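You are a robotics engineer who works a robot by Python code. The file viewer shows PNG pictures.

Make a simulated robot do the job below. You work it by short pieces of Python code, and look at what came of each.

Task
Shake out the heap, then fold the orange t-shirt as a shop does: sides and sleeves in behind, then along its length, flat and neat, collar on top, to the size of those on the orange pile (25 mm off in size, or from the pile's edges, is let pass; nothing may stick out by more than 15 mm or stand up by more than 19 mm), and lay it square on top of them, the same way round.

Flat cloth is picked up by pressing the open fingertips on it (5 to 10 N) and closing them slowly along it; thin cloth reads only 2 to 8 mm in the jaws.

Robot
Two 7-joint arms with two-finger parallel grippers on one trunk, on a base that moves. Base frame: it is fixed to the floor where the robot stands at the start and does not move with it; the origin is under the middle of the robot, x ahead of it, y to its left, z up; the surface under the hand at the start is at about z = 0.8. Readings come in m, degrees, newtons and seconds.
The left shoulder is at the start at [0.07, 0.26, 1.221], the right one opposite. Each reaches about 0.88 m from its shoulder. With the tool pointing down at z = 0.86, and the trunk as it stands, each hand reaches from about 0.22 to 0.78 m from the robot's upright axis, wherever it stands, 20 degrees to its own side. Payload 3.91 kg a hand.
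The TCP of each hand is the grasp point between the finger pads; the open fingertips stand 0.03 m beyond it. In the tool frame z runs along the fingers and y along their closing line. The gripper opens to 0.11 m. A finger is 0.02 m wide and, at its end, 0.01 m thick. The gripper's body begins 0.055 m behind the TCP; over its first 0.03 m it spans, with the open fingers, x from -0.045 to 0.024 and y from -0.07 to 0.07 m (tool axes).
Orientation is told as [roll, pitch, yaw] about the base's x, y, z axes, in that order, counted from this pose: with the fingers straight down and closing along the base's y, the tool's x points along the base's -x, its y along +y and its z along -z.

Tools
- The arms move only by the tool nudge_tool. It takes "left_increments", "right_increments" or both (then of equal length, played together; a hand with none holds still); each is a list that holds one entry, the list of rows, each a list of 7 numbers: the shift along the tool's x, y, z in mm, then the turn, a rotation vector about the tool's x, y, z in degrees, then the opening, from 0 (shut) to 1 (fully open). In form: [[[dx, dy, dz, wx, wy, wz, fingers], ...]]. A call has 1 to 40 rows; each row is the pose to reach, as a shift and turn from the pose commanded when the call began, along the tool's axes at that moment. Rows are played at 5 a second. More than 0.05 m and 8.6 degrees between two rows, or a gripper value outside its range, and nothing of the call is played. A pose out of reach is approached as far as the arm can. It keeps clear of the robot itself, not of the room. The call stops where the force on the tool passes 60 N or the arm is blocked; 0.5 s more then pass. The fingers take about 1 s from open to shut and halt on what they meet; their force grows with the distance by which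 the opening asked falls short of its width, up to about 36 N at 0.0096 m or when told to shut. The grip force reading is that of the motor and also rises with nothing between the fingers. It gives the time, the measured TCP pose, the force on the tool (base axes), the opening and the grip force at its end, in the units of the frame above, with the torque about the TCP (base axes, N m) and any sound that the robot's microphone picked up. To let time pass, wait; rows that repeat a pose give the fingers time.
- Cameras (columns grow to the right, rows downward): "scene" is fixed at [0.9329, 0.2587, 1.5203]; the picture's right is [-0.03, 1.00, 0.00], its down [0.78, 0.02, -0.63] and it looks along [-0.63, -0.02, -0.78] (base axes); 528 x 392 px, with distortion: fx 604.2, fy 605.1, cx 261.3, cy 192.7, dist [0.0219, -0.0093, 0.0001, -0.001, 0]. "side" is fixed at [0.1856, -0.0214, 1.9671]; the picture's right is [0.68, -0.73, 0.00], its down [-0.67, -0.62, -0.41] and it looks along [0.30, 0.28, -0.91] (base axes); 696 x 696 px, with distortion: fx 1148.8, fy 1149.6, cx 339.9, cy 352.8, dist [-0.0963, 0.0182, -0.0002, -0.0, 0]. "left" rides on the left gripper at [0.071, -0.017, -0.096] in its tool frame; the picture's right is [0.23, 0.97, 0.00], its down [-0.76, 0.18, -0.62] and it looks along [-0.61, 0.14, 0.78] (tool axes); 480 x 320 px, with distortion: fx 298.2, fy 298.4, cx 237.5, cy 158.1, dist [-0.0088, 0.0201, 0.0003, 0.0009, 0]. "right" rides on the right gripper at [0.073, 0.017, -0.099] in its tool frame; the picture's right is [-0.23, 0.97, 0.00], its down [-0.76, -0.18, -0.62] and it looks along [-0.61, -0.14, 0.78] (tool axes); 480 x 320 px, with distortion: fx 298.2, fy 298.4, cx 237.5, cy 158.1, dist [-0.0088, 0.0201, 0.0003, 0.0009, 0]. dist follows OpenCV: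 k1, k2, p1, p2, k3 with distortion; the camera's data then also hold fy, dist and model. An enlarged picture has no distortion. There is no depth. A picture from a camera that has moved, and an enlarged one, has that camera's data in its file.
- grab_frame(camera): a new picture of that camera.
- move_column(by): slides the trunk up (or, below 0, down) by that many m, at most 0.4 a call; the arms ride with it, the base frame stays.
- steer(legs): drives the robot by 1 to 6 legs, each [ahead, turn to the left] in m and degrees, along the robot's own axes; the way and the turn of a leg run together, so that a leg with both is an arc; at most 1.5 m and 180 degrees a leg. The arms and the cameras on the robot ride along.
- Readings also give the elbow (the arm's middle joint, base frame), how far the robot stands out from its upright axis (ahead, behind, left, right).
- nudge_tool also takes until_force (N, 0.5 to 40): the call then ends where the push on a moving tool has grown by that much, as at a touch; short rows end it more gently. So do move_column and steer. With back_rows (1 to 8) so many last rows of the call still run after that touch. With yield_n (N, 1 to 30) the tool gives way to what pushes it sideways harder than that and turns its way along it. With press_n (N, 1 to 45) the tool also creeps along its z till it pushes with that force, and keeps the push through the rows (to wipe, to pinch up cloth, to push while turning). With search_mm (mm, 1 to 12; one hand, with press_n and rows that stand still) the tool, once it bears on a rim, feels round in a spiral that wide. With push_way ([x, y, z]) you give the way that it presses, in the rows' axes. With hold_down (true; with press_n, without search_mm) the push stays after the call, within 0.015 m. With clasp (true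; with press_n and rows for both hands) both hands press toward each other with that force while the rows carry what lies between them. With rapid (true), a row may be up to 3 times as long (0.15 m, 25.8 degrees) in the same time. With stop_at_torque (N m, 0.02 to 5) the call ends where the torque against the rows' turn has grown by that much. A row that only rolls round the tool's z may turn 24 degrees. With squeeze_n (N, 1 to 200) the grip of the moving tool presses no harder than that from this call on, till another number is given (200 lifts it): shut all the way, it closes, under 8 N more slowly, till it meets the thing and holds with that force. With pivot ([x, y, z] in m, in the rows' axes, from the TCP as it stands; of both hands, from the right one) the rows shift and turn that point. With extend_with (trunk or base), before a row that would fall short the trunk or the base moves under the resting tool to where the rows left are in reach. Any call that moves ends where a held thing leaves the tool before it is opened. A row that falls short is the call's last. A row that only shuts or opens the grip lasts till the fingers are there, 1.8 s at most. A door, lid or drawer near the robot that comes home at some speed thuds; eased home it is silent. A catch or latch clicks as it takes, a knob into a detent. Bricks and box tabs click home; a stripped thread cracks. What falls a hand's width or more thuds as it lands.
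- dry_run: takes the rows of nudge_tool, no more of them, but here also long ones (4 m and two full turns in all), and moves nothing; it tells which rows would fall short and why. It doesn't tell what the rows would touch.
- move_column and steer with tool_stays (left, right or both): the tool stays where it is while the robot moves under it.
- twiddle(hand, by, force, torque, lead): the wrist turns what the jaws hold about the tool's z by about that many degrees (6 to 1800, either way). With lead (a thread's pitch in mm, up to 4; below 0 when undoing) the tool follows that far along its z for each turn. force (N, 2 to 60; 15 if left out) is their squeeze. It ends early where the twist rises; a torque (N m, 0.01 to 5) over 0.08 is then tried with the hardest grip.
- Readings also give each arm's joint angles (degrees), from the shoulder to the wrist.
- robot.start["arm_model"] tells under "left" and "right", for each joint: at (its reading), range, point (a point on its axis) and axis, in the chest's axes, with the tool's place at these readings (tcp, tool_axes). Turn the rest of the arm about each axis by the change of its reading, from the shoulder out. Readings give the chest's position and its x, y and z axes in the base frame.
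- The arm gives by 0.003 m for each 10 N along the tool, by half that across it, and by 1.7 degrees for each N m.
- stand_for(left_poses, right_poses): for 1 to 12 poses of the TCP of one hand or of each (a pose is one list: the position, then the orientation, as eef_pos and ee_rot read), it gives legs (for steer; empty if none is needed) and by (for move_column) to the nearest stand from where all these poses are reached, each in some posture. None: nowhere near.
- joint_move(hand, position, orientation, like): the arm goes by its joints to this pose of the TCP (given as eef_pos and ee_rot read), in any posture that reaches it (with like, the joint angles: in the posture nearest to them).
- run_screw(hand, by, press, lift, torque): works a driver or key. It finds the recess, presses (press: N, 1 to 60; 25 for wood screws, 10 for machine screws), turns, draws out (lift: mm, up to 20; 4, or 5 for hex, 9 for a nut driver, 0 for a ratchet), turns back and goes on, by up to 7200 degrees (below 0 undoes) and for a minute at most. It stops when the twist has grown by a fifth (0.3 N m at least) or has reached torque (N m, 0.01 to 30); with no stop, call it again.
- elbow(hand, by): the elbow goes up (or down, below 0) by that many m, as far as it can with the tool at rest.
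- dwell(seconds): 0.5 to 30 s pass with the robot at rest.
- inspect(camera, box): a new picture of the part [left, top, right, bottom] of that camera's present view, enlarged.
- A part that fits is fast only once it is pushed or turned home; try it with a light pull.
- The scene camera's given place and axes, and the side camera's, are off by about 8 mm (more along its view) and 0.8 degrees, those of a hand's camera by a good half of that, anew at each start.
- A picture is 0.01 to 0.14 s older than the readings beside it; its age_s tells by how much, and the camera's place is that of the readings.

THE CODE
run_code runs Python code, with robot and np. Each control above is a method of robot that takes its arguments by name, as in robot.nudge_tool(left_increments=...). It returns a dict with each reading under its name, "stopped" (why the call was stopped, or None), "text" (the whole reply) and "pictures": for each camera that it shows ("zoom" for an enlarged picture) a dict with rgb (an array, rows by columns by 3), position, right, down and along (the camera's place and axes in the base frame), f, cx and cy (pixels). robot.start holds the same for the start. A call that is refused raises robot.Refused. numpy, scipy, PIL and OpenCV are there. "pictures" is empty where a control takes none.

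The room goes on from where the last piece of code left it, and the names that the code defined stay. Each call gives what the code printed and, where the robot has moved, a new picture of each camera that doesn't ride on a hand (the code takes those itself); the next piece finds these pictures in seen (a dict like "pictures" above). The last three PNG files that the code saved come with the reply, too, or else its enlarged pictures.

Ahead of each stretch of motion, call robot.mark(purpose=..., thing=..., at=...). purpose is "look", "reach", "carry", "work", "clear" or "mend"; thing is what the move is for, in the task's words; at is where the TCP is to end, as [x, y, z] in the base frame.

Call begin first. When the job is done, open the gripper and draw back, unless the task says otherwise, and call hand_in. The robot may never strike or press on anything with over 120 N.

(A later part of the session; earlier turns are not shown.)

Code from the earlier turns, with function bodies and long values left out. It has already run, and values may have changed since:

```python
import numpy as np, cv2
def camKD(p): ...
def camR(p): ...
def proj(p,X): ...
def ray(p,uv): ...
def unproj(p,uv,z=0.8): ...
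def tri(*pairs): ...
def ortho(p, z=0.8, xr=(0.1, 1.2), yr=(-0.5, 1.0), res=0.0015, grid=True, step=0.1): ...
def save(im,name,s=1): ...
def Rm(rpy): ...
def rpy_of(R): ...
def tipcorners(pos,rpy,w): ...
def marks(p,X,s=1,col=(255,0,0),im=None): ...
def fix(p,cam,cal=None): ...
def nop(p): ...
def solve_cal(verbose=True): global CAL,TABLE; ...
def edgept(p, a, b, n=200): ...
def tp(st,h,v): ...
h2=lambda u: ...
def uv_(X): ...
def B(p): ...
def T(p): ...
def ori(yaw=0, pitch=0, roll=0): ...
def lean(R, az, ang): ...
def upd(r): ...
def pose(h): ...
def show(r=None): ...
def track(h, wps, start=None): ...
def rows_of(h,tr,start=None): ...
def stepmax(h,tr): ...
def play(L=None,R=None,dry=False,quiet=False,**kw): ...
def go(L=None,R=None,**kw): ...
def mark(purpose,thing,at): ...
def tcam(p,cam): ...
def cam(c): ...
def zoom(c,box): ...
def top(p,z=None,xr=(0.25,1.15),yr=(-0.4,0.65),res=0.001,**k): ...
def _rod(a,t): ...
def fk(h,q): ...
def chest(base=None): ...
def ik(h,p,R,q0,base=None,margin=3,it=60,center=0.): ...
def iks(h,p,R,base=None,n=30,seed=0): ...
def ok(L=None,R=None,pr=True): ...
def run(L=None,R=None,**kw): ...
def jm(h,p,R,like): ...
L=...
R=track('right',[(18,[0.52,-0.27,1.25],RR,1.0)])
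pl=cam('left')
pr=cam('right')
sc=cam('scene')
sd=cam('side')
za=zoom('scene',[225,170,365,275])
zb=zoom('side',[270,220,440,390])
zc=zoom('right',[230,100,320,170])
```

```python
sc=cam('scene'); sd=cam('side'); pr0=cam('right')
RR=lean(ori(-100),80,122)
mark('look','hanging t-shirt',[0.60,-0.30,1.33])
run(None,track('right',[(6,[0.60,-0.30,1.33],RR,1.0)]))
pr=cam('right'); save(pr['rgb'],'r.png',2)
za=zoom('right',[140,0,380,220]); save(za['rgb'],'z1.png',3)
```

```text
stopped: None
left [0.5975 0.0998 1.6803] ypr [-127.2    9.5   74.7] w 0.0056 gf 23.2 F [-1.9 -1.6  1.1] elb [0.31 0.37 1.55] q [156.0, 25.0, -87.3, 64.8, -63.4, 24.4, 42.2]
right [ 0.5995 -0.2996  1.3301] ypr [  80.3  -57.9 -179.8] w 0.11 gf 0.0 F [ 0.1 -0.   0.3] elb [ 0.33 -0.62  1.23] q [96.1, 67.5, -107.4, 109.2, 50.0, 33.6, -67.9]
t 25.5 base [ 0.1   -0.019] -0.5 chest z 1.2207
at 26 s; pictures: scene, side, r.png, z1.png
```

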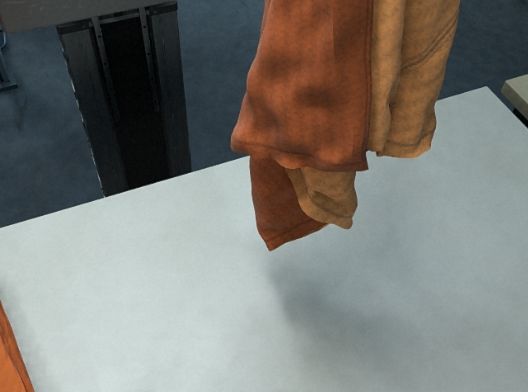

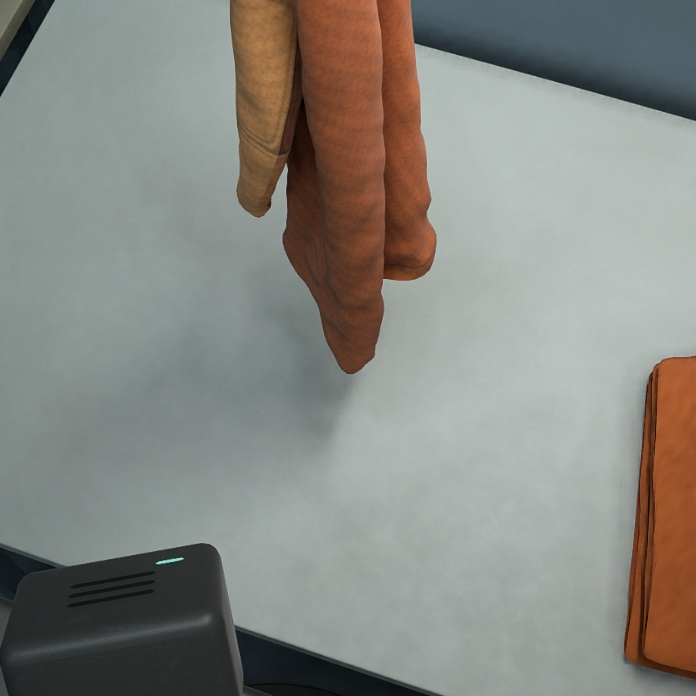

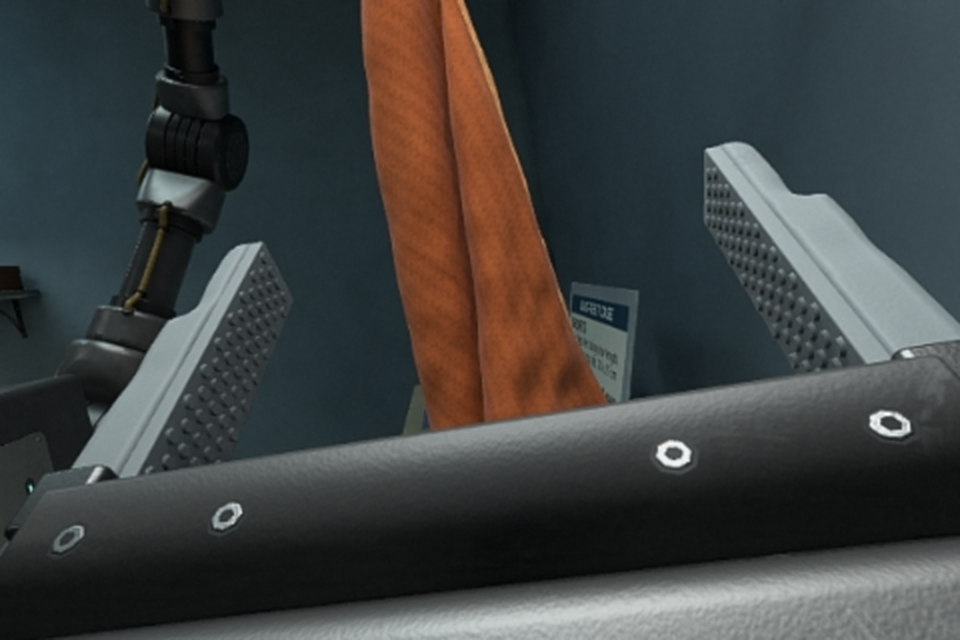

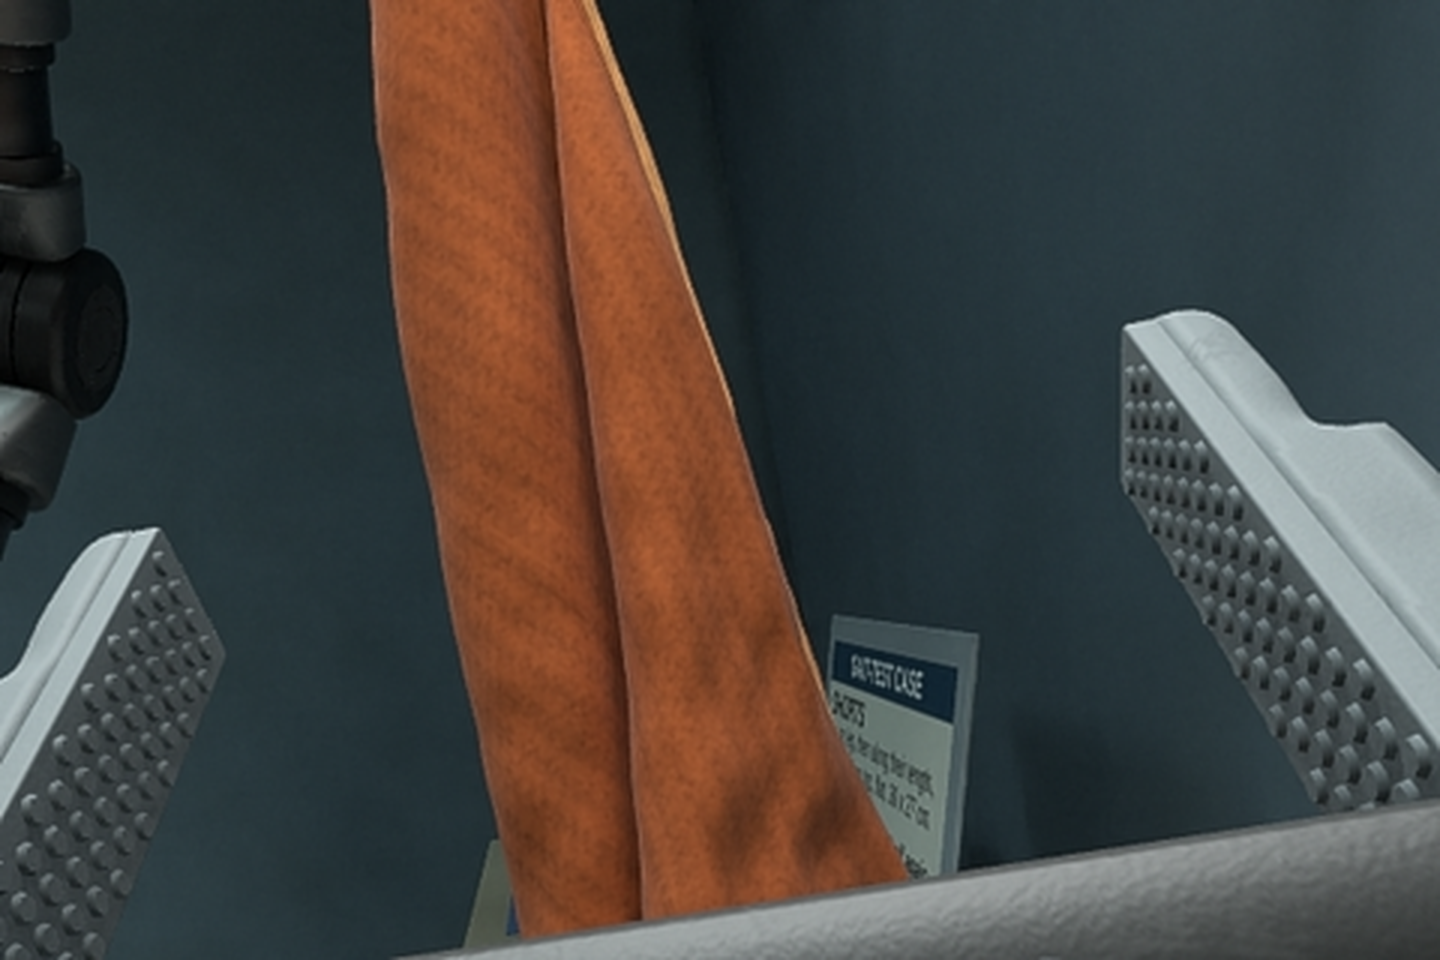

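```python
for z in(1.0,1.05,1.1,1.15,1.2): print(z,unproj(sc,[[381,166],[232,158],[433,150],[352,225]],z).round(3).tolist())
save(np.hstack([cv2.resize(sc['rgb'][0:290,200:480],None,fx=3,fy=3),cv2.resize(pr0['rgb'][0:174,180:350],None,fx=5,fy=5)]),'z1.png')
print(tri((sc,[232,158]),(sd,[443,240])))
print(tri((sc,[433,150]),(sd,[255,214])))
print(tri((sc,[268,260]),(pr0,[285,156])))
```

```text
1.0 [[0.578, 0.172, 1.0], [0.501, 0.012, 1.0], [0.578, 0.244, 1.0], [0.641, 0.099, 1.0]]
1.05 [[0.613, 0.141, 1.05], [0.544, -0.004, 1.05], [0.614, 0.207, 1.05], [0.671, 0.075, 1.05]]
1.1 [[0.649, 0.111, 1.1], [0.586, -0.019, 1.1], [0.649, 0.169, 1.1], [0.701, 0.051, 1.1]]
1.15 [[0.684, 0.08, 1.15], [0.629, -0.035, 1.15], [0.685, 0.132, 1.15], [0.73, 0.028, 1.15]]
1.2 [[0.72, 0.05, 1.2], [0.672, -0.05, 1.2], [0.72, 0.095, 1.2], [0.76, 0.004, 1.2]]
(array([ 0.62843939, -0.03366462,  1.14921912]), [0.0008100092907488752, 0.0008100092907488744])
(array([0.64334761, 0.15352728, 1.09301984]), [0.018270565269173353, 0.018270565269173356])
(array([0.6235067 , 0.0086125 , 0.95952505]), [0.00211862178406422, 0.0021186217840642326])
at 26 s; pictures: z1.png
```

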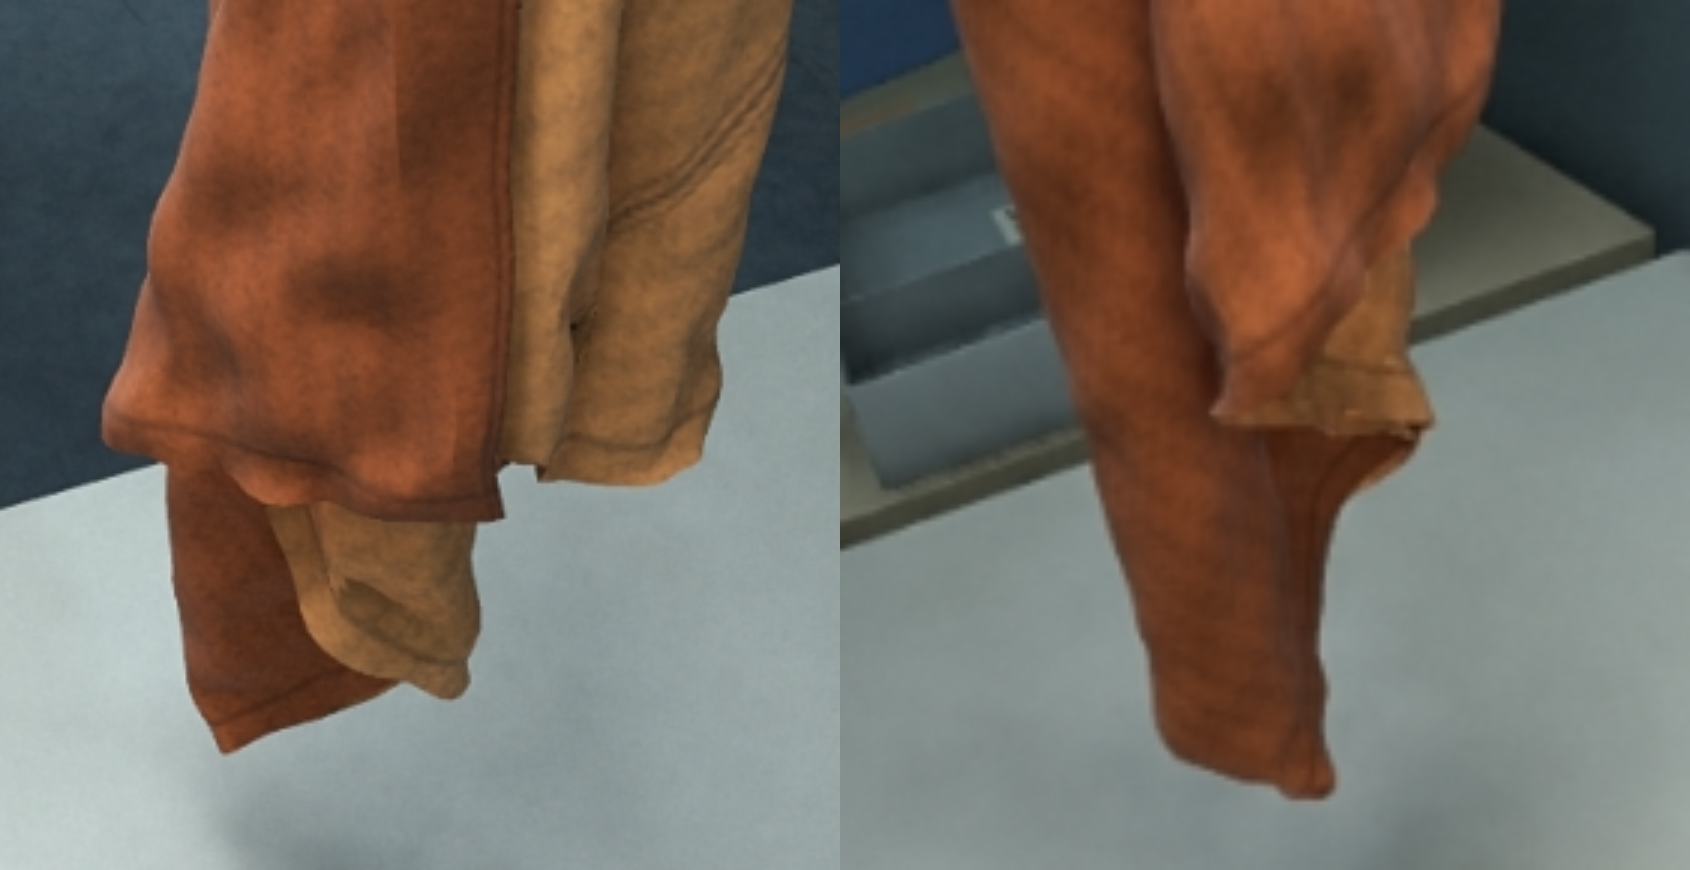

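```python
L=track('left',[(10,[0.60,0.15,1.62],lean(ori(-185),-40,58),0),(10,[0.60,0.18,1.57],lean(ori(-252),-40,42),0),(10,None,None,0)])
R=track('right',[(14,[0.53,-0.13,1.13],lean(ori(-100),80,72),0.8)])
mark('reach','hem corner of the t-shirt',[0.53,-0.13,1.13])
run(L,R)
sc=cam('scene'); sd=cam('side'); pr=cam('right'); save(pr['rgb'],'r.png',2)
```

```text
stopped: None
left [0.6016 0.18   1.5695] ypr [100.  -34.5 -25.3] w 0.0056 gf 23.0 F [-0.6 -0.7  0.3] elb [0.27 0.33 1.57] q [166.5, 17.7, -130.1, 60.3, -64.7, 65.8, -103.0]
right [ 0.5309 -0.1307  1.1289] ypr [-99.7 -71.9   0.5] w 0.0869 gf 0.0 F [0.  0.1 0.1] elb [ 0.39 -0.58  1.29] q [111.7, 55.2, -124.2, 133.1, 1.7, 5.5, -93.8]
t 32.3 base [ 0.1   -0.019] -0.4 chest z 1.221
at 33 s; pictures: scene, side, r.png
```

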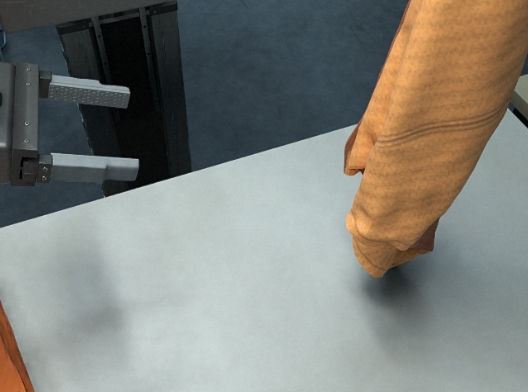

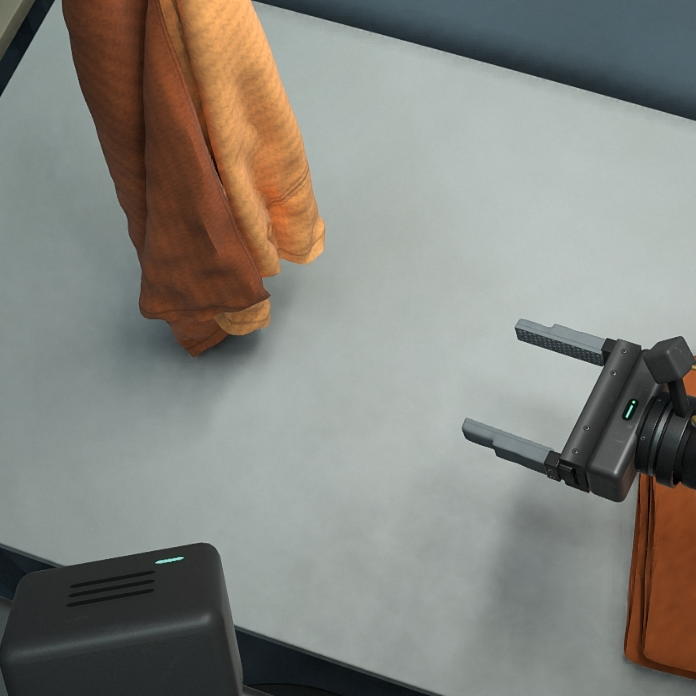

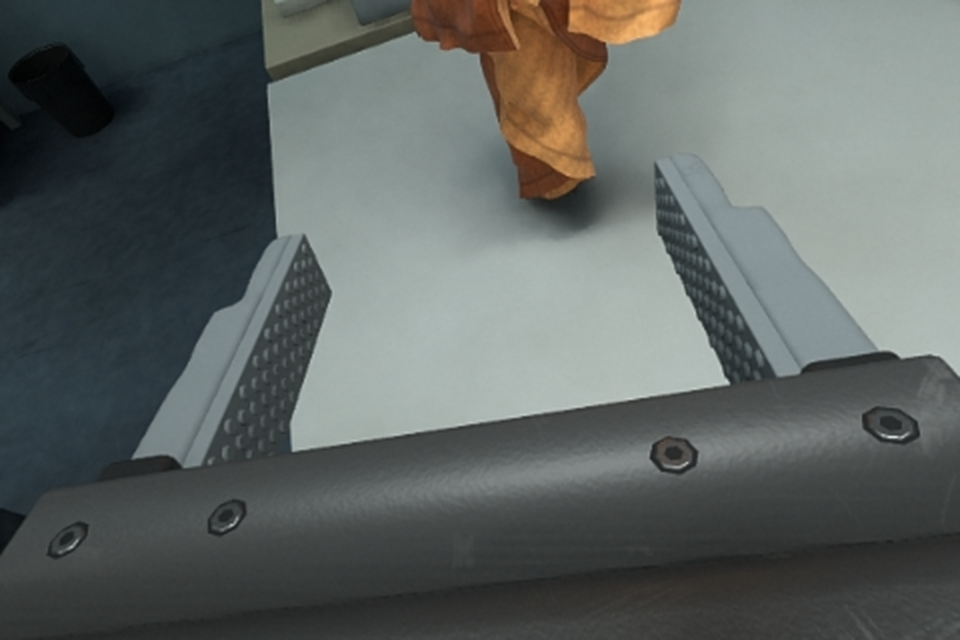

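```python
za=zoom('side',[130,180,330,380]); zb=zoom('right',[195,0,345,100]); zc=zoom('scene',[320,110,460,215])
save(za['rgb'],'z1.png',1.5); save(zb['rgb'],'z2.png',2); save(zc['rgb'],'z3.png',2)
print(tri((sd,[270,296]),(pr,[259,24])))
print(tri((sd,[270,296]),(pr,[259,24]),(sc,[348,175])))
```

```text
(array([0.59417007, 0.11121249, 1.02515197]), [0.001572617543363682, 0.0015726175433638417])
(array([0.59432944, 0.11273512, 1.02517212]), [0.0023889991236270757, 0.001478219300687822, 0.002183259585941117])
at 36 s; pictures: z1.png, z2.png, z3.png
```

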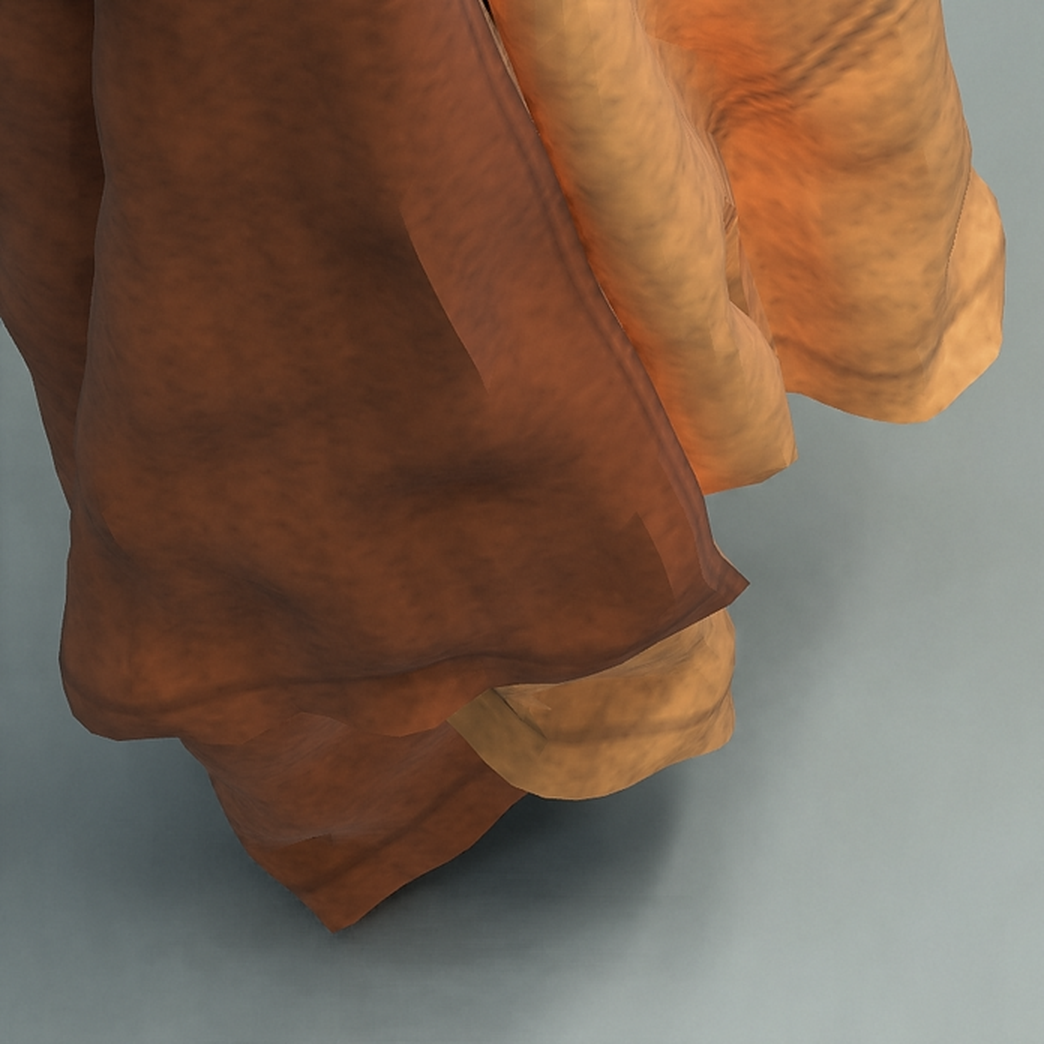

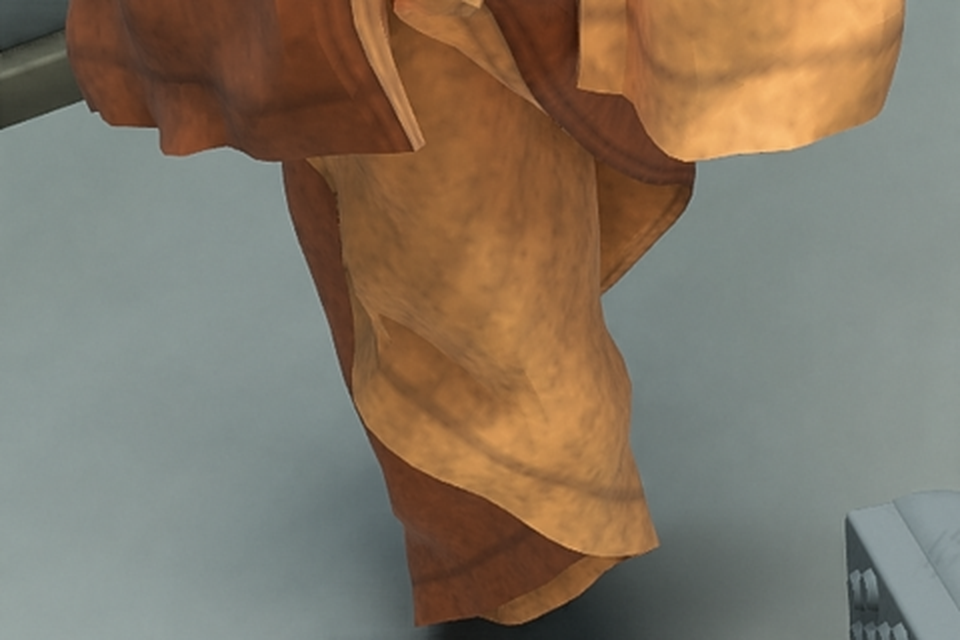

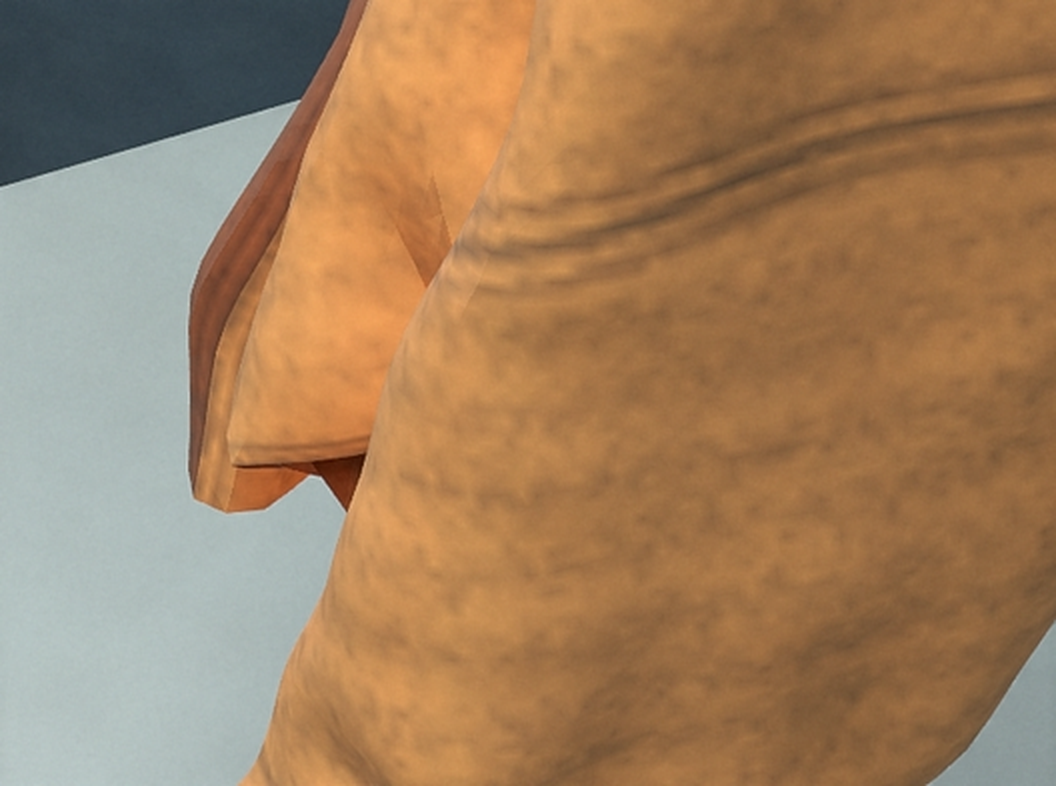

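```python
C1,e=tri((za,np.array([749,584])/1.5),(zb,np.array([424,150])/2),(zc,np.array([195,497])/2)); print('corner',C1,e)
print('pale fold',tri((za,np.array([795,462])/1.5),(zc,np.array([232,465])/2)), tri((za,np.array([795,462])/1.5),(zb,np.array([397,15])/2)))
print('hem',tri((za,np.array([400,736])/1.5),(zb,np.array([270,161])/2)),tri((za,np.array([240,745])/1.5),(zb,np.array([170,155])/2)),tri((za,np.array([100,738])/1.5),(zb,np.array([95,112])/2)))
for z in(1.04,1.06,1.08,1.1): 
    print(z,unproj(za,np.array([[707,515],[690,465],[660,400]])/1.5,z).round(3).tolist())
print(tri((za,np.array([707,515])/1.5),(zb,np.array([400,70])/2)),tri((za,np.array([690,465])/1.5),(zc,np.array([195,290])/2)))
print('sleeve corner',tri((zb,np.array([580,88])/2),(za,np.array([785,392])/1.5)))
```

```text
corner [0.5969933  0.1093292  1.02758345] [0.0004965075130173261, 0.0009703525069398022, 0.0009574189968633897]
pale fold (array([0.61024562, 0.10464226, 1.05208387]), [0.0004835964613585187, 0.0004835964613585448]) (array([0.60023336, 0.10148929, 1.05991927]), [0.005399509924302452, 0.005399509924302654])
hem (array([0.57026115, 0.16746544, 0.99509908]), [0.007150186317286373, 0.007150186317286386]) (array([0.5561246 , 0.19442927, 0.9902352 ]), [0.0022219372750977183, 0.002221937275097648]) (array([0.54557385, 0.21712649, 0.99391485]), [4.5490090282176815e-05, 4.549009028213489e-05])
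1.04 [[0.601, 0.118, 1.04], [0.61, 0.124, 1.04], [0.62, 0.134, 1.04]]
1.06 [[0.592, 0.113, 1.06], [0.6, 0.119, 1.06], [0.61, 0.129, 1.06]]
1.08 [[0.582, 0.109, 1.08], [0.59, 0.115, 1.08], [0.6, 0.124, 1.08]]
1.1 [[0.573, 0.104, 1.1], [0.581, 0.11, 1.1], [0.59, 0.119, 1.1]]
(array([0.59937853, 0.11772192, 1.03910624]), [0.0020297145479777124, 0.002029714547977901]) (array([0.59266216, 0.11155802, 1.07069066]), [0.0053619675435123155, 0.00536196754351225])
sleeve corner (array([0.63247233, 0.11597854, 1.02535872]), [0.003112245389241406, 0.003112245389241307])
at 36 s; pictures: none, as the robot has not moved
```

```python
RR=lean(ori(113-180),113,80)
tip=np.array([0.582,0.141,1.028])-0.005*np.array([0.92,0.39,0]); tcpR=tip-0.03*RR[:,2]
mark('reach','hem corner of the t-shirt',tcpR)
run(None,track('right',[(8,tcpR-0.07*RR[:,2],RR,0.38)]))
sc=cam('scene'); sd=cam('side'); pr=cam('right'); save(pr['rgb'],'r.png',2)
za=zoom('side',[180,220,380,420]); zc=zoom('scene',[260,110,420,230])
save(za['rgb'],'z1.png',1.5);  save(zc['rgb'],'z3.png',2)
print(proj(za,C1)*1.5,proj(zc,C1)*2,proj(pr,C1)*2)
```

```text
stopped: None
left [0.6009 0.1794 1.5696] ypr [ 99.9 -34.8 -25.7] w 0.0056 gf 23.0 F [-0.7 -0.5  0. ] elb [0.27 0.33 1.57] q [166.5, 18.0, -129.6, 60.5, -64.7, 65.2, -102.8]
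right [0.6153 0.0486 1.0453] ypr [-67.2 -80.   -0.4] w 0.0418 gf 0.0 F [0.  0.1 0.2] elb [ 0.53 -0.36  1.19] q [88.1, 16.3, -115.3, 80.3, 13.4, 48.2, -97.6]
t 37.8 base [ 0.1   -0.019] -0.5 chest z 1.2198
[[486.85668917 371.91306254]] [[560.99920441 440.29689701]] [[502.71839512 186.46301272]]
at 39 s; pictures: scene, side, r.png, z1.png, z3.png
```

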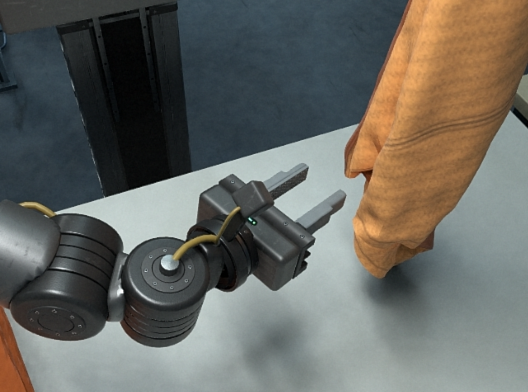

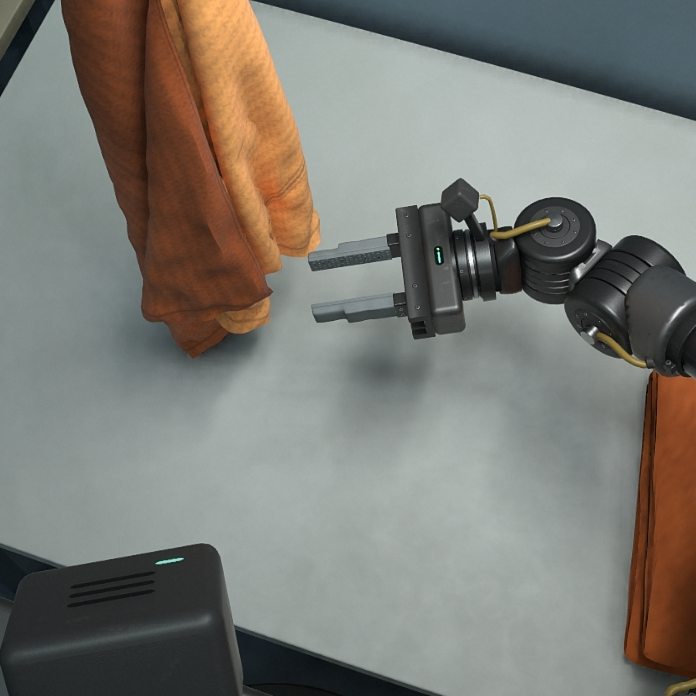

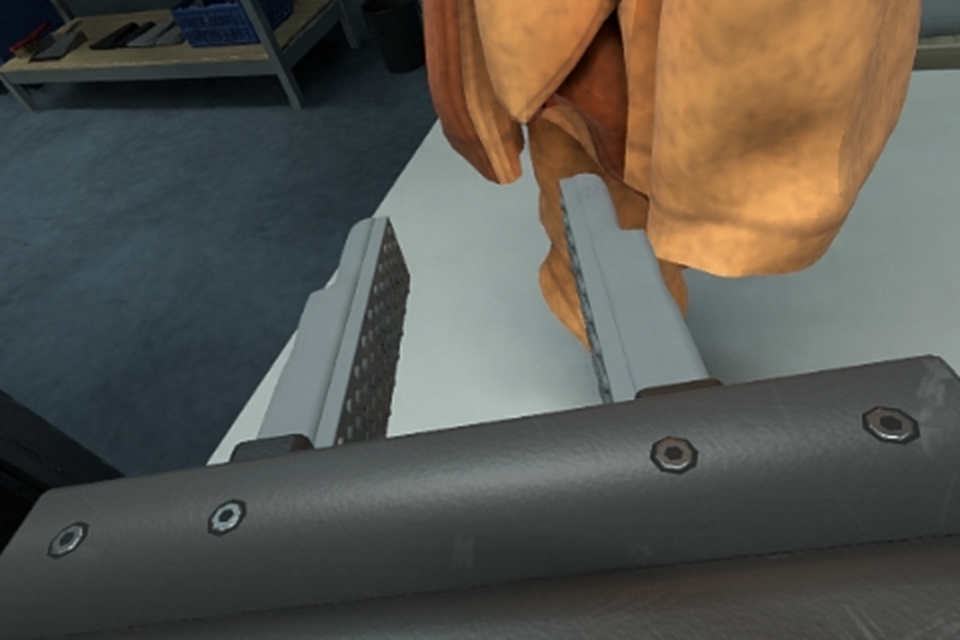

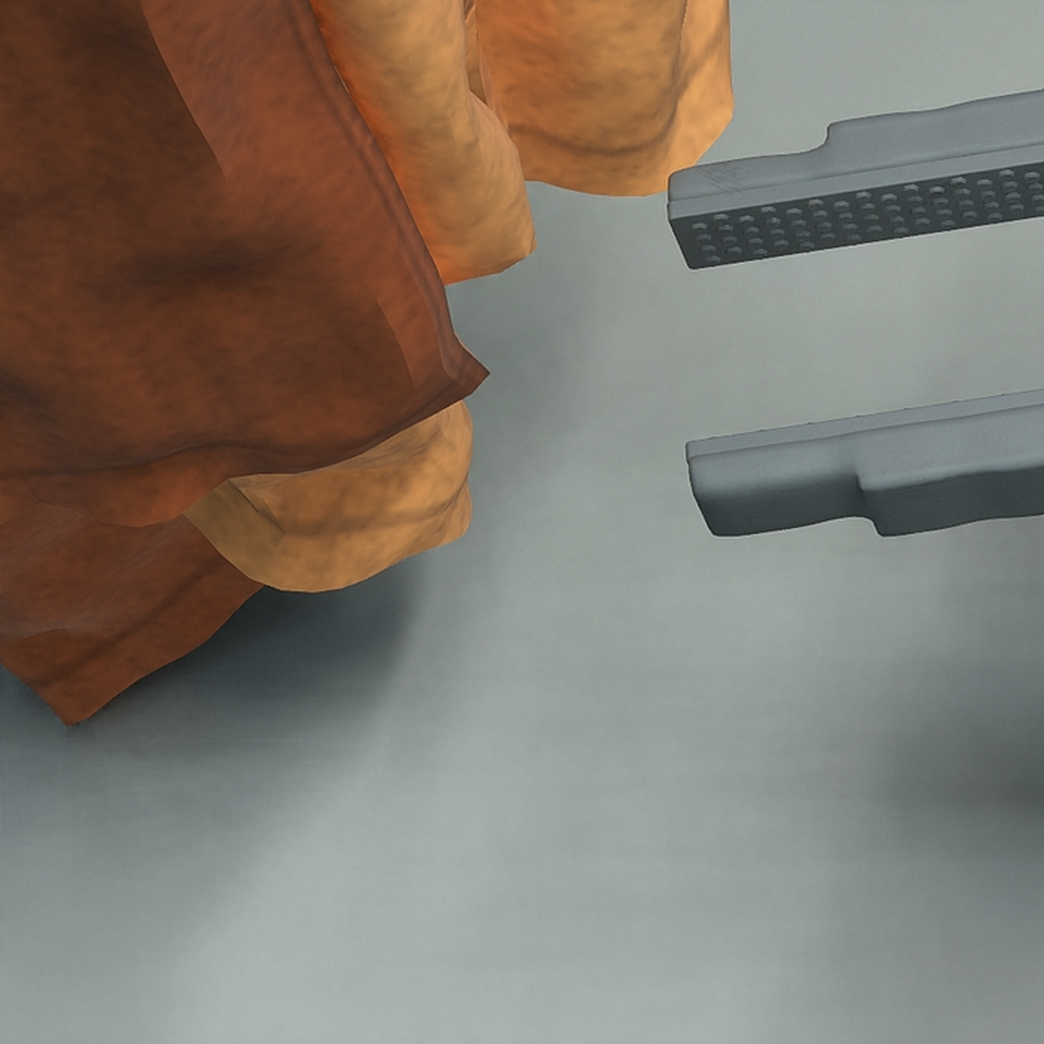

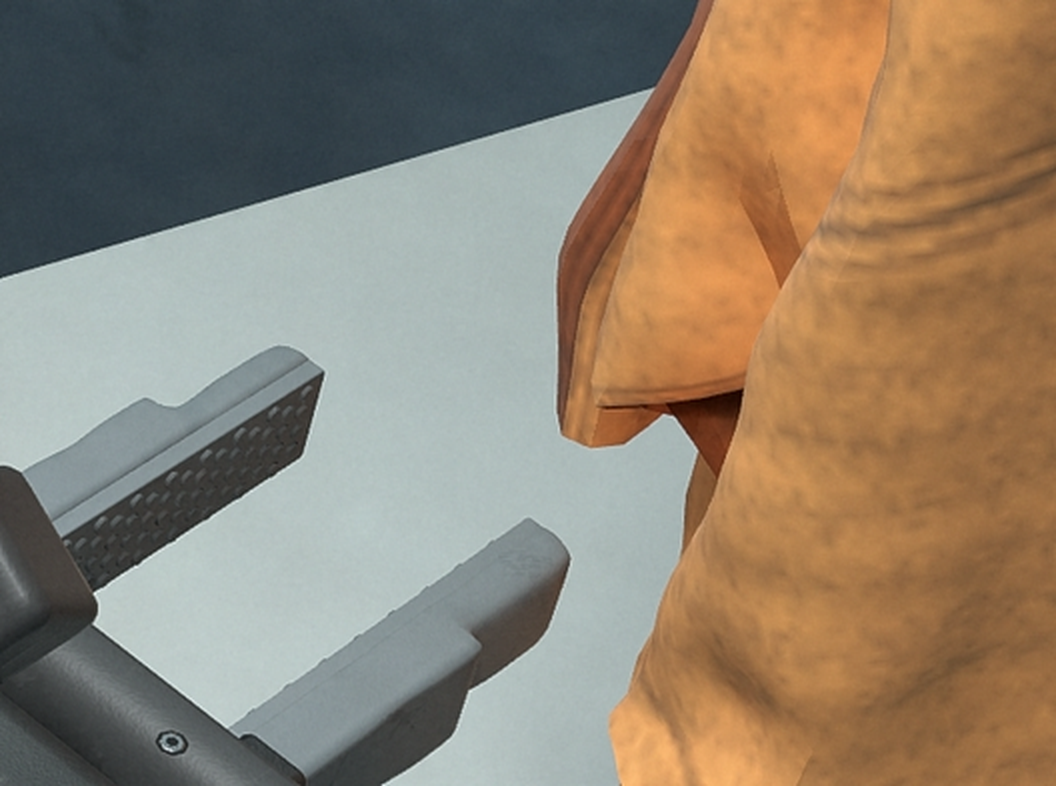

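```python
run(None,track('right',[(5,tcpR+np.array([0,0,0.001]),RR,0.36),(3,None,None,0.0),(2,None,None,0.0)]))
pr=cam('right'); save(pr['rgb'],'r.png',2)
za=zoom('side',[180,220,380,420]); save(za['rgb'],'z1.png',1.2)
```

```text
stopped: None
left [0.6013 0.1805 1.5693] ypr [ 99.9 -34.8 -25.6] w 0.0056 gf 23.7 F [-0.7 -0.7  0. ] elb [0.27 0.33 1.57] q [166.6, 18.0, -129.6, 60.5, -64.7, 65.3, -102.8]
right [0.5901 0.112  1.0337] ypr [-68.1 -79.9  -1.2] w 0.0029 gf 11.7 F [ 0.1 -0.4  0.2] elb [ 0.54 -0.32  1.18] q [86.3, 9.5, -114.4, 80.2, 12.3, 41.3, -98.0]
t 51.3 base [ 0.1   -0.019] -0.4 chest z 1.2198
at 51 s; pictures: scene, side, r.png, z1.png
```

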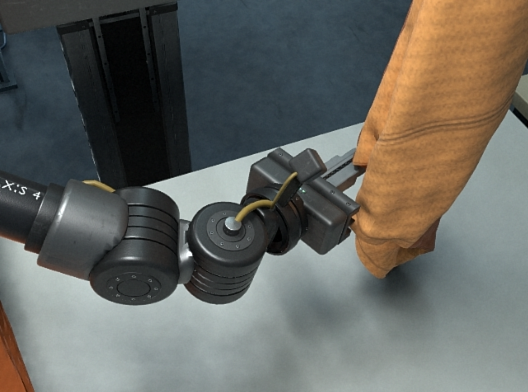

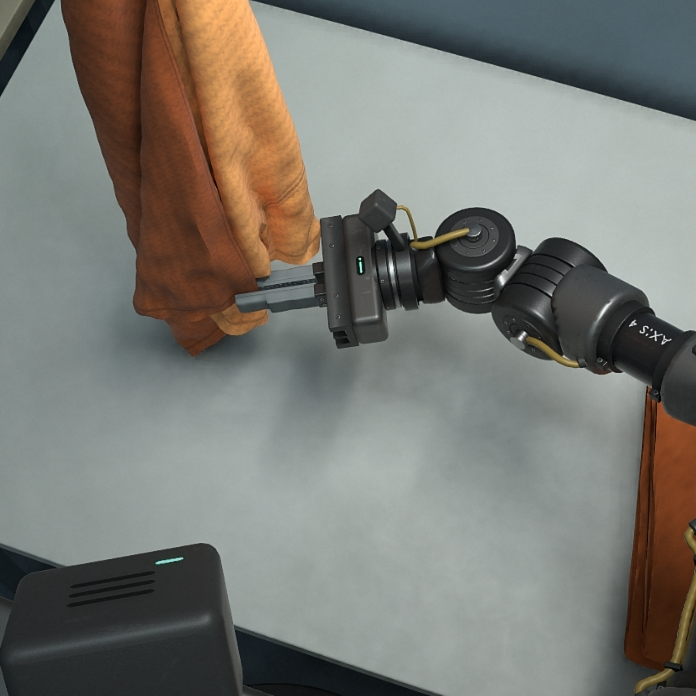

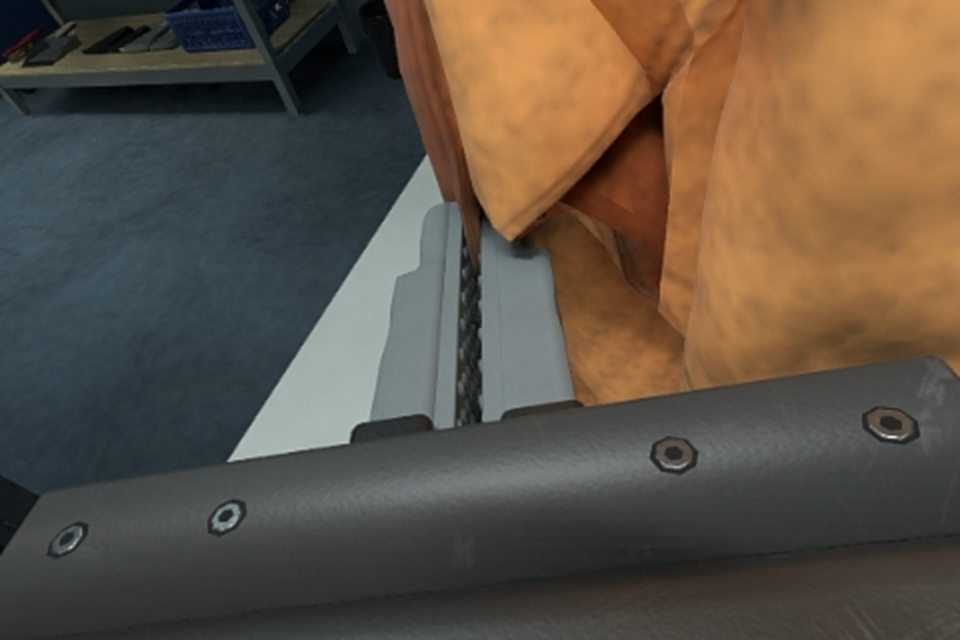

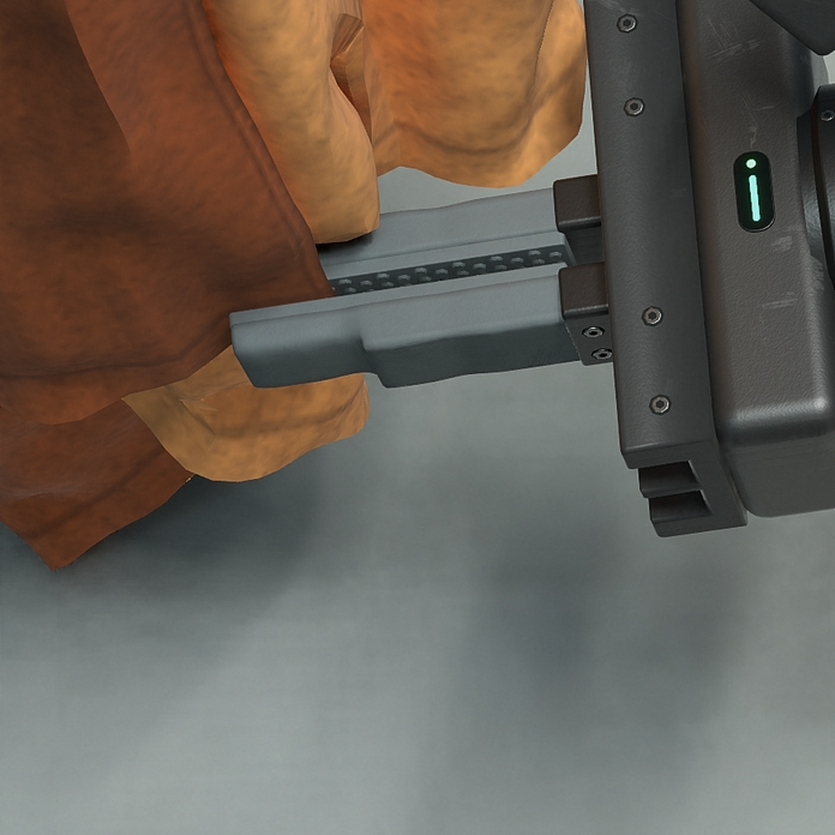

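```python
def tipof(h):
    p,R=pose(h); return p+0.03*R[:,2]
def viatip(wps): return [(n,None if p is None else np.asarray(p,float)-0.025*R[:,2],R,g) for n,p,R,g in wps]
print(tipof('left'),tipof('right'),np.linalg.norm(tipof('left')-tipof('right')))
L=track('left',viatip([(10,[0.63,0.27,1.53],lean(ori(-260),-25,42),0),(10,[0.65,0.35,1.48],lean(ori(-270),-10,42),0),(6,[0.65,0.35,1.48],lean(ori(-270),-10,42),0)]))
R=track('right',viatip([(10,[0.61,-0.06,1.19],lean(ori(-80),75,55),0),(10,[0.65,-0.13,1.46],lean(ori(-90),10,42),0),(6,[0.65,-0.13,1.46],lean(ori(-90),10,42),0)]))
print([round(float(np.linalg.norm(a[0]+.025*a[1][:,2]-b[0]-.025*b[1][:,2])),3) for a,b in zip(L,R)],stepmax('left',L),stepmax('right',R))
mark('work','shake out the t-shirt',[0.65,-0.13,1.48])
run(L,R)
pr=cam('right'); pl=cam('left'); save(np.hstack([pl['rgb'],pr['rgb']]),'r.png',2)
```

```text
[0.61668772 0.16752343 1.54708383] [0.57848569 0.13921761 1.02844015] 0.520818467992151
[0.515, 0.508, 0.502, 0.497, 0.492, 0.488, 0.485, 0.482, 0.478, 0.474, 0.469, 0.462, 0.455, 0.451, 0.451, 0.455, 0.462, 0.47, 0.476, 0.48, 0.48, 0.48, 0.48, 0.48, 0.48, 0.48] (np.float64(0.0123), np.float64(1.71)) (np.float64(0.0375), np.float64(4.96))
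stopped: None
left [0.6336 0.3527 1.4986] ypr [ 87.5  -6.9 -41.6] w 0.0056 gf 22.8 F [-0.9 -1.2  0.7] elb [0.27 0.42 1.54] q [167.1, 32.4, -133.5, 72.7, -73.2, 39.9, -141.5]
right [ 0.6316 -0.1342  1.4787] ypr [-87.5  -6.8  41.9] w 0.0029 gf 12.0 F [ 0.3  0.6 -0.7] elb [ 0.3  -0.33  1.57] q [160.5, 11.5, -115.6, 80.1, -68.3, 33.5, -107.5]
t 56.7 base [ 0.1   -0.019] -0.4 chest z 1.2207
at 57 s; pictures: scene, side, r.png
```

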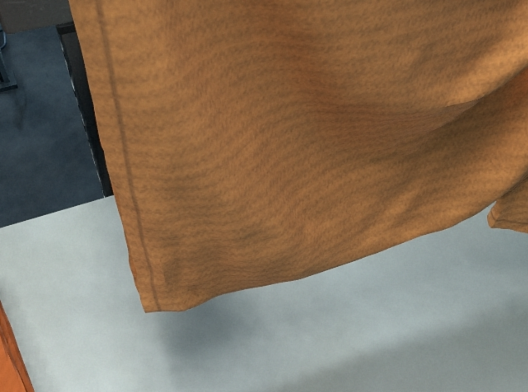

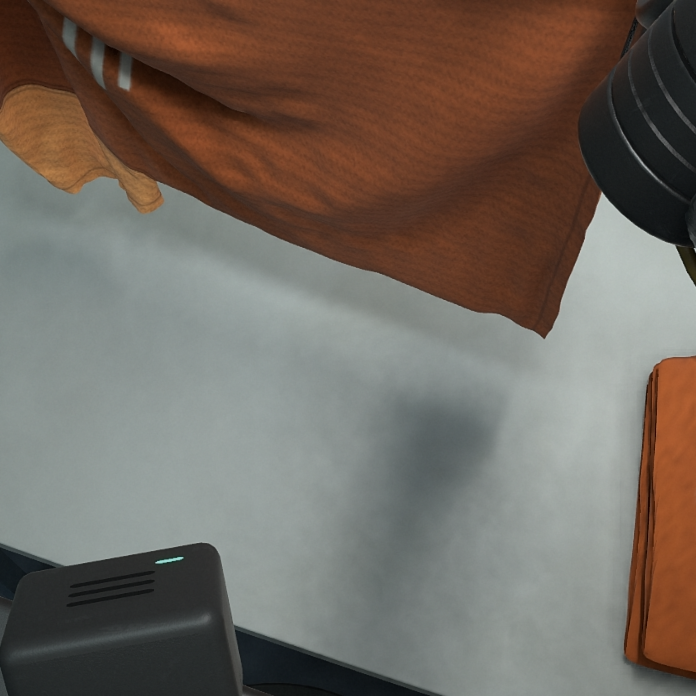

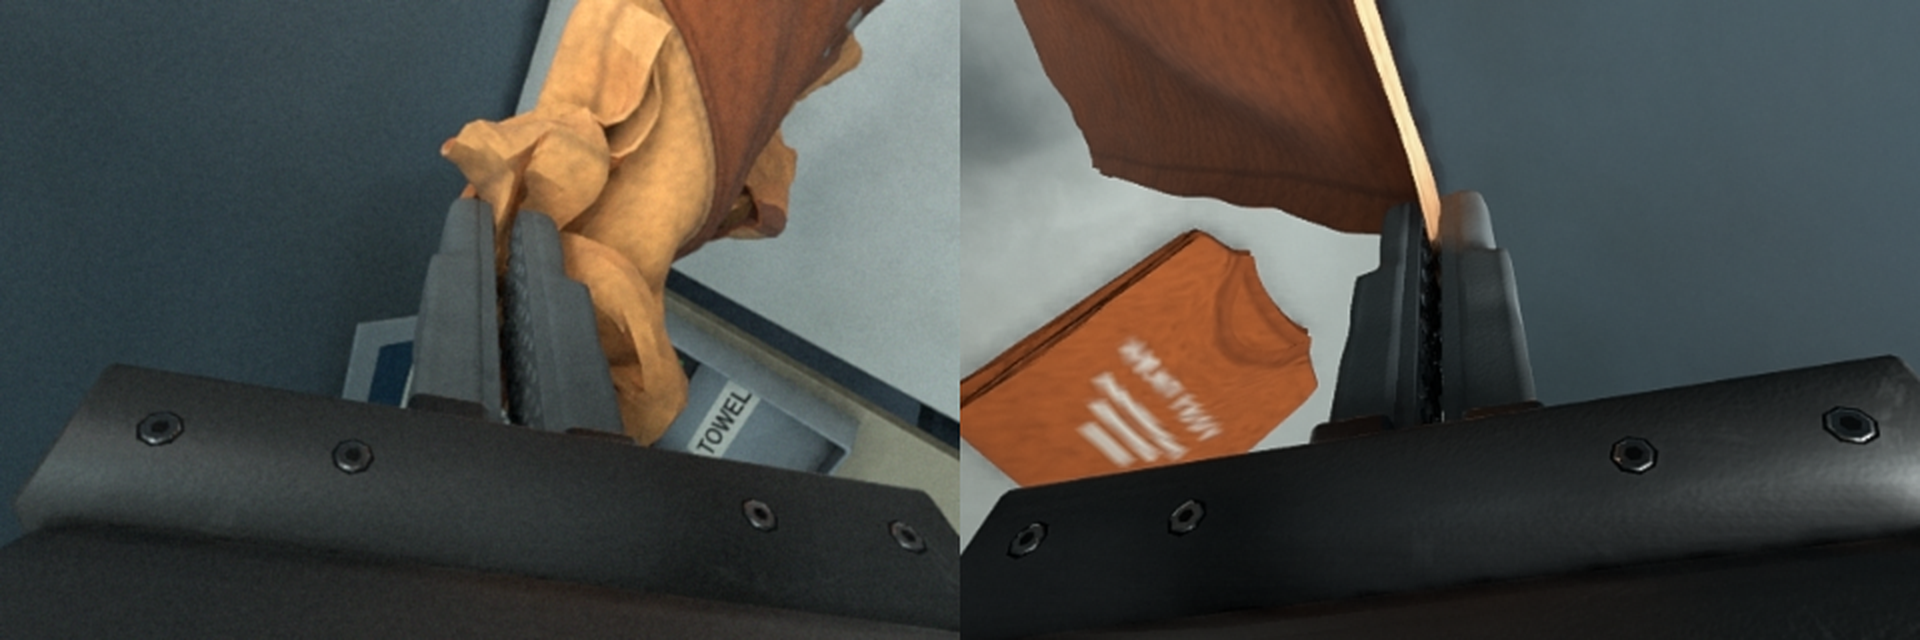

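```python
sc=cam('scene'); sd=cam('side'); PILE2=pr; PILE2z=zoom('right',[0,105,200,245])
save(np.hstack([cv2.resize(sc['rgb'],None,fx=696/392,fy=696/392),sd['rgb']]),'z1.png')
print(tipof('left'),tipof('right'))
print('far hem corner',tri((sc,[146,312]),(sd,[545,338])))
print('sleeve low',tri((sc,[492,227]),(sd,[141,212])))
print('armpit',tri((sc,[497,201]),(sd,[158,181])))
zs_=zoom('scene',[40,0,220,200]); save(zs_['rgb'],'z2.png',2)
```

```text
[0.65335634 0.34912364 1.47632854] [ 0.65149324 -0.1307266   1.45652773]
far hem corner (array([ 0.65112425, -0.13973713,  0.9855087 ]), [0.001905979353469341, 0.0019059793534693485])
sleeve low (array([0.67550615, 0.28377135, 0.94710126]), [0.0032573349528550286, 0.0032573349528550303])
armpit (array([0.68031167, 0.2583538 , 1.01441198]), [0.001179390235867744, 0.0011793902358677498])
at 59 s; pictures: z1.png, z2.png
```

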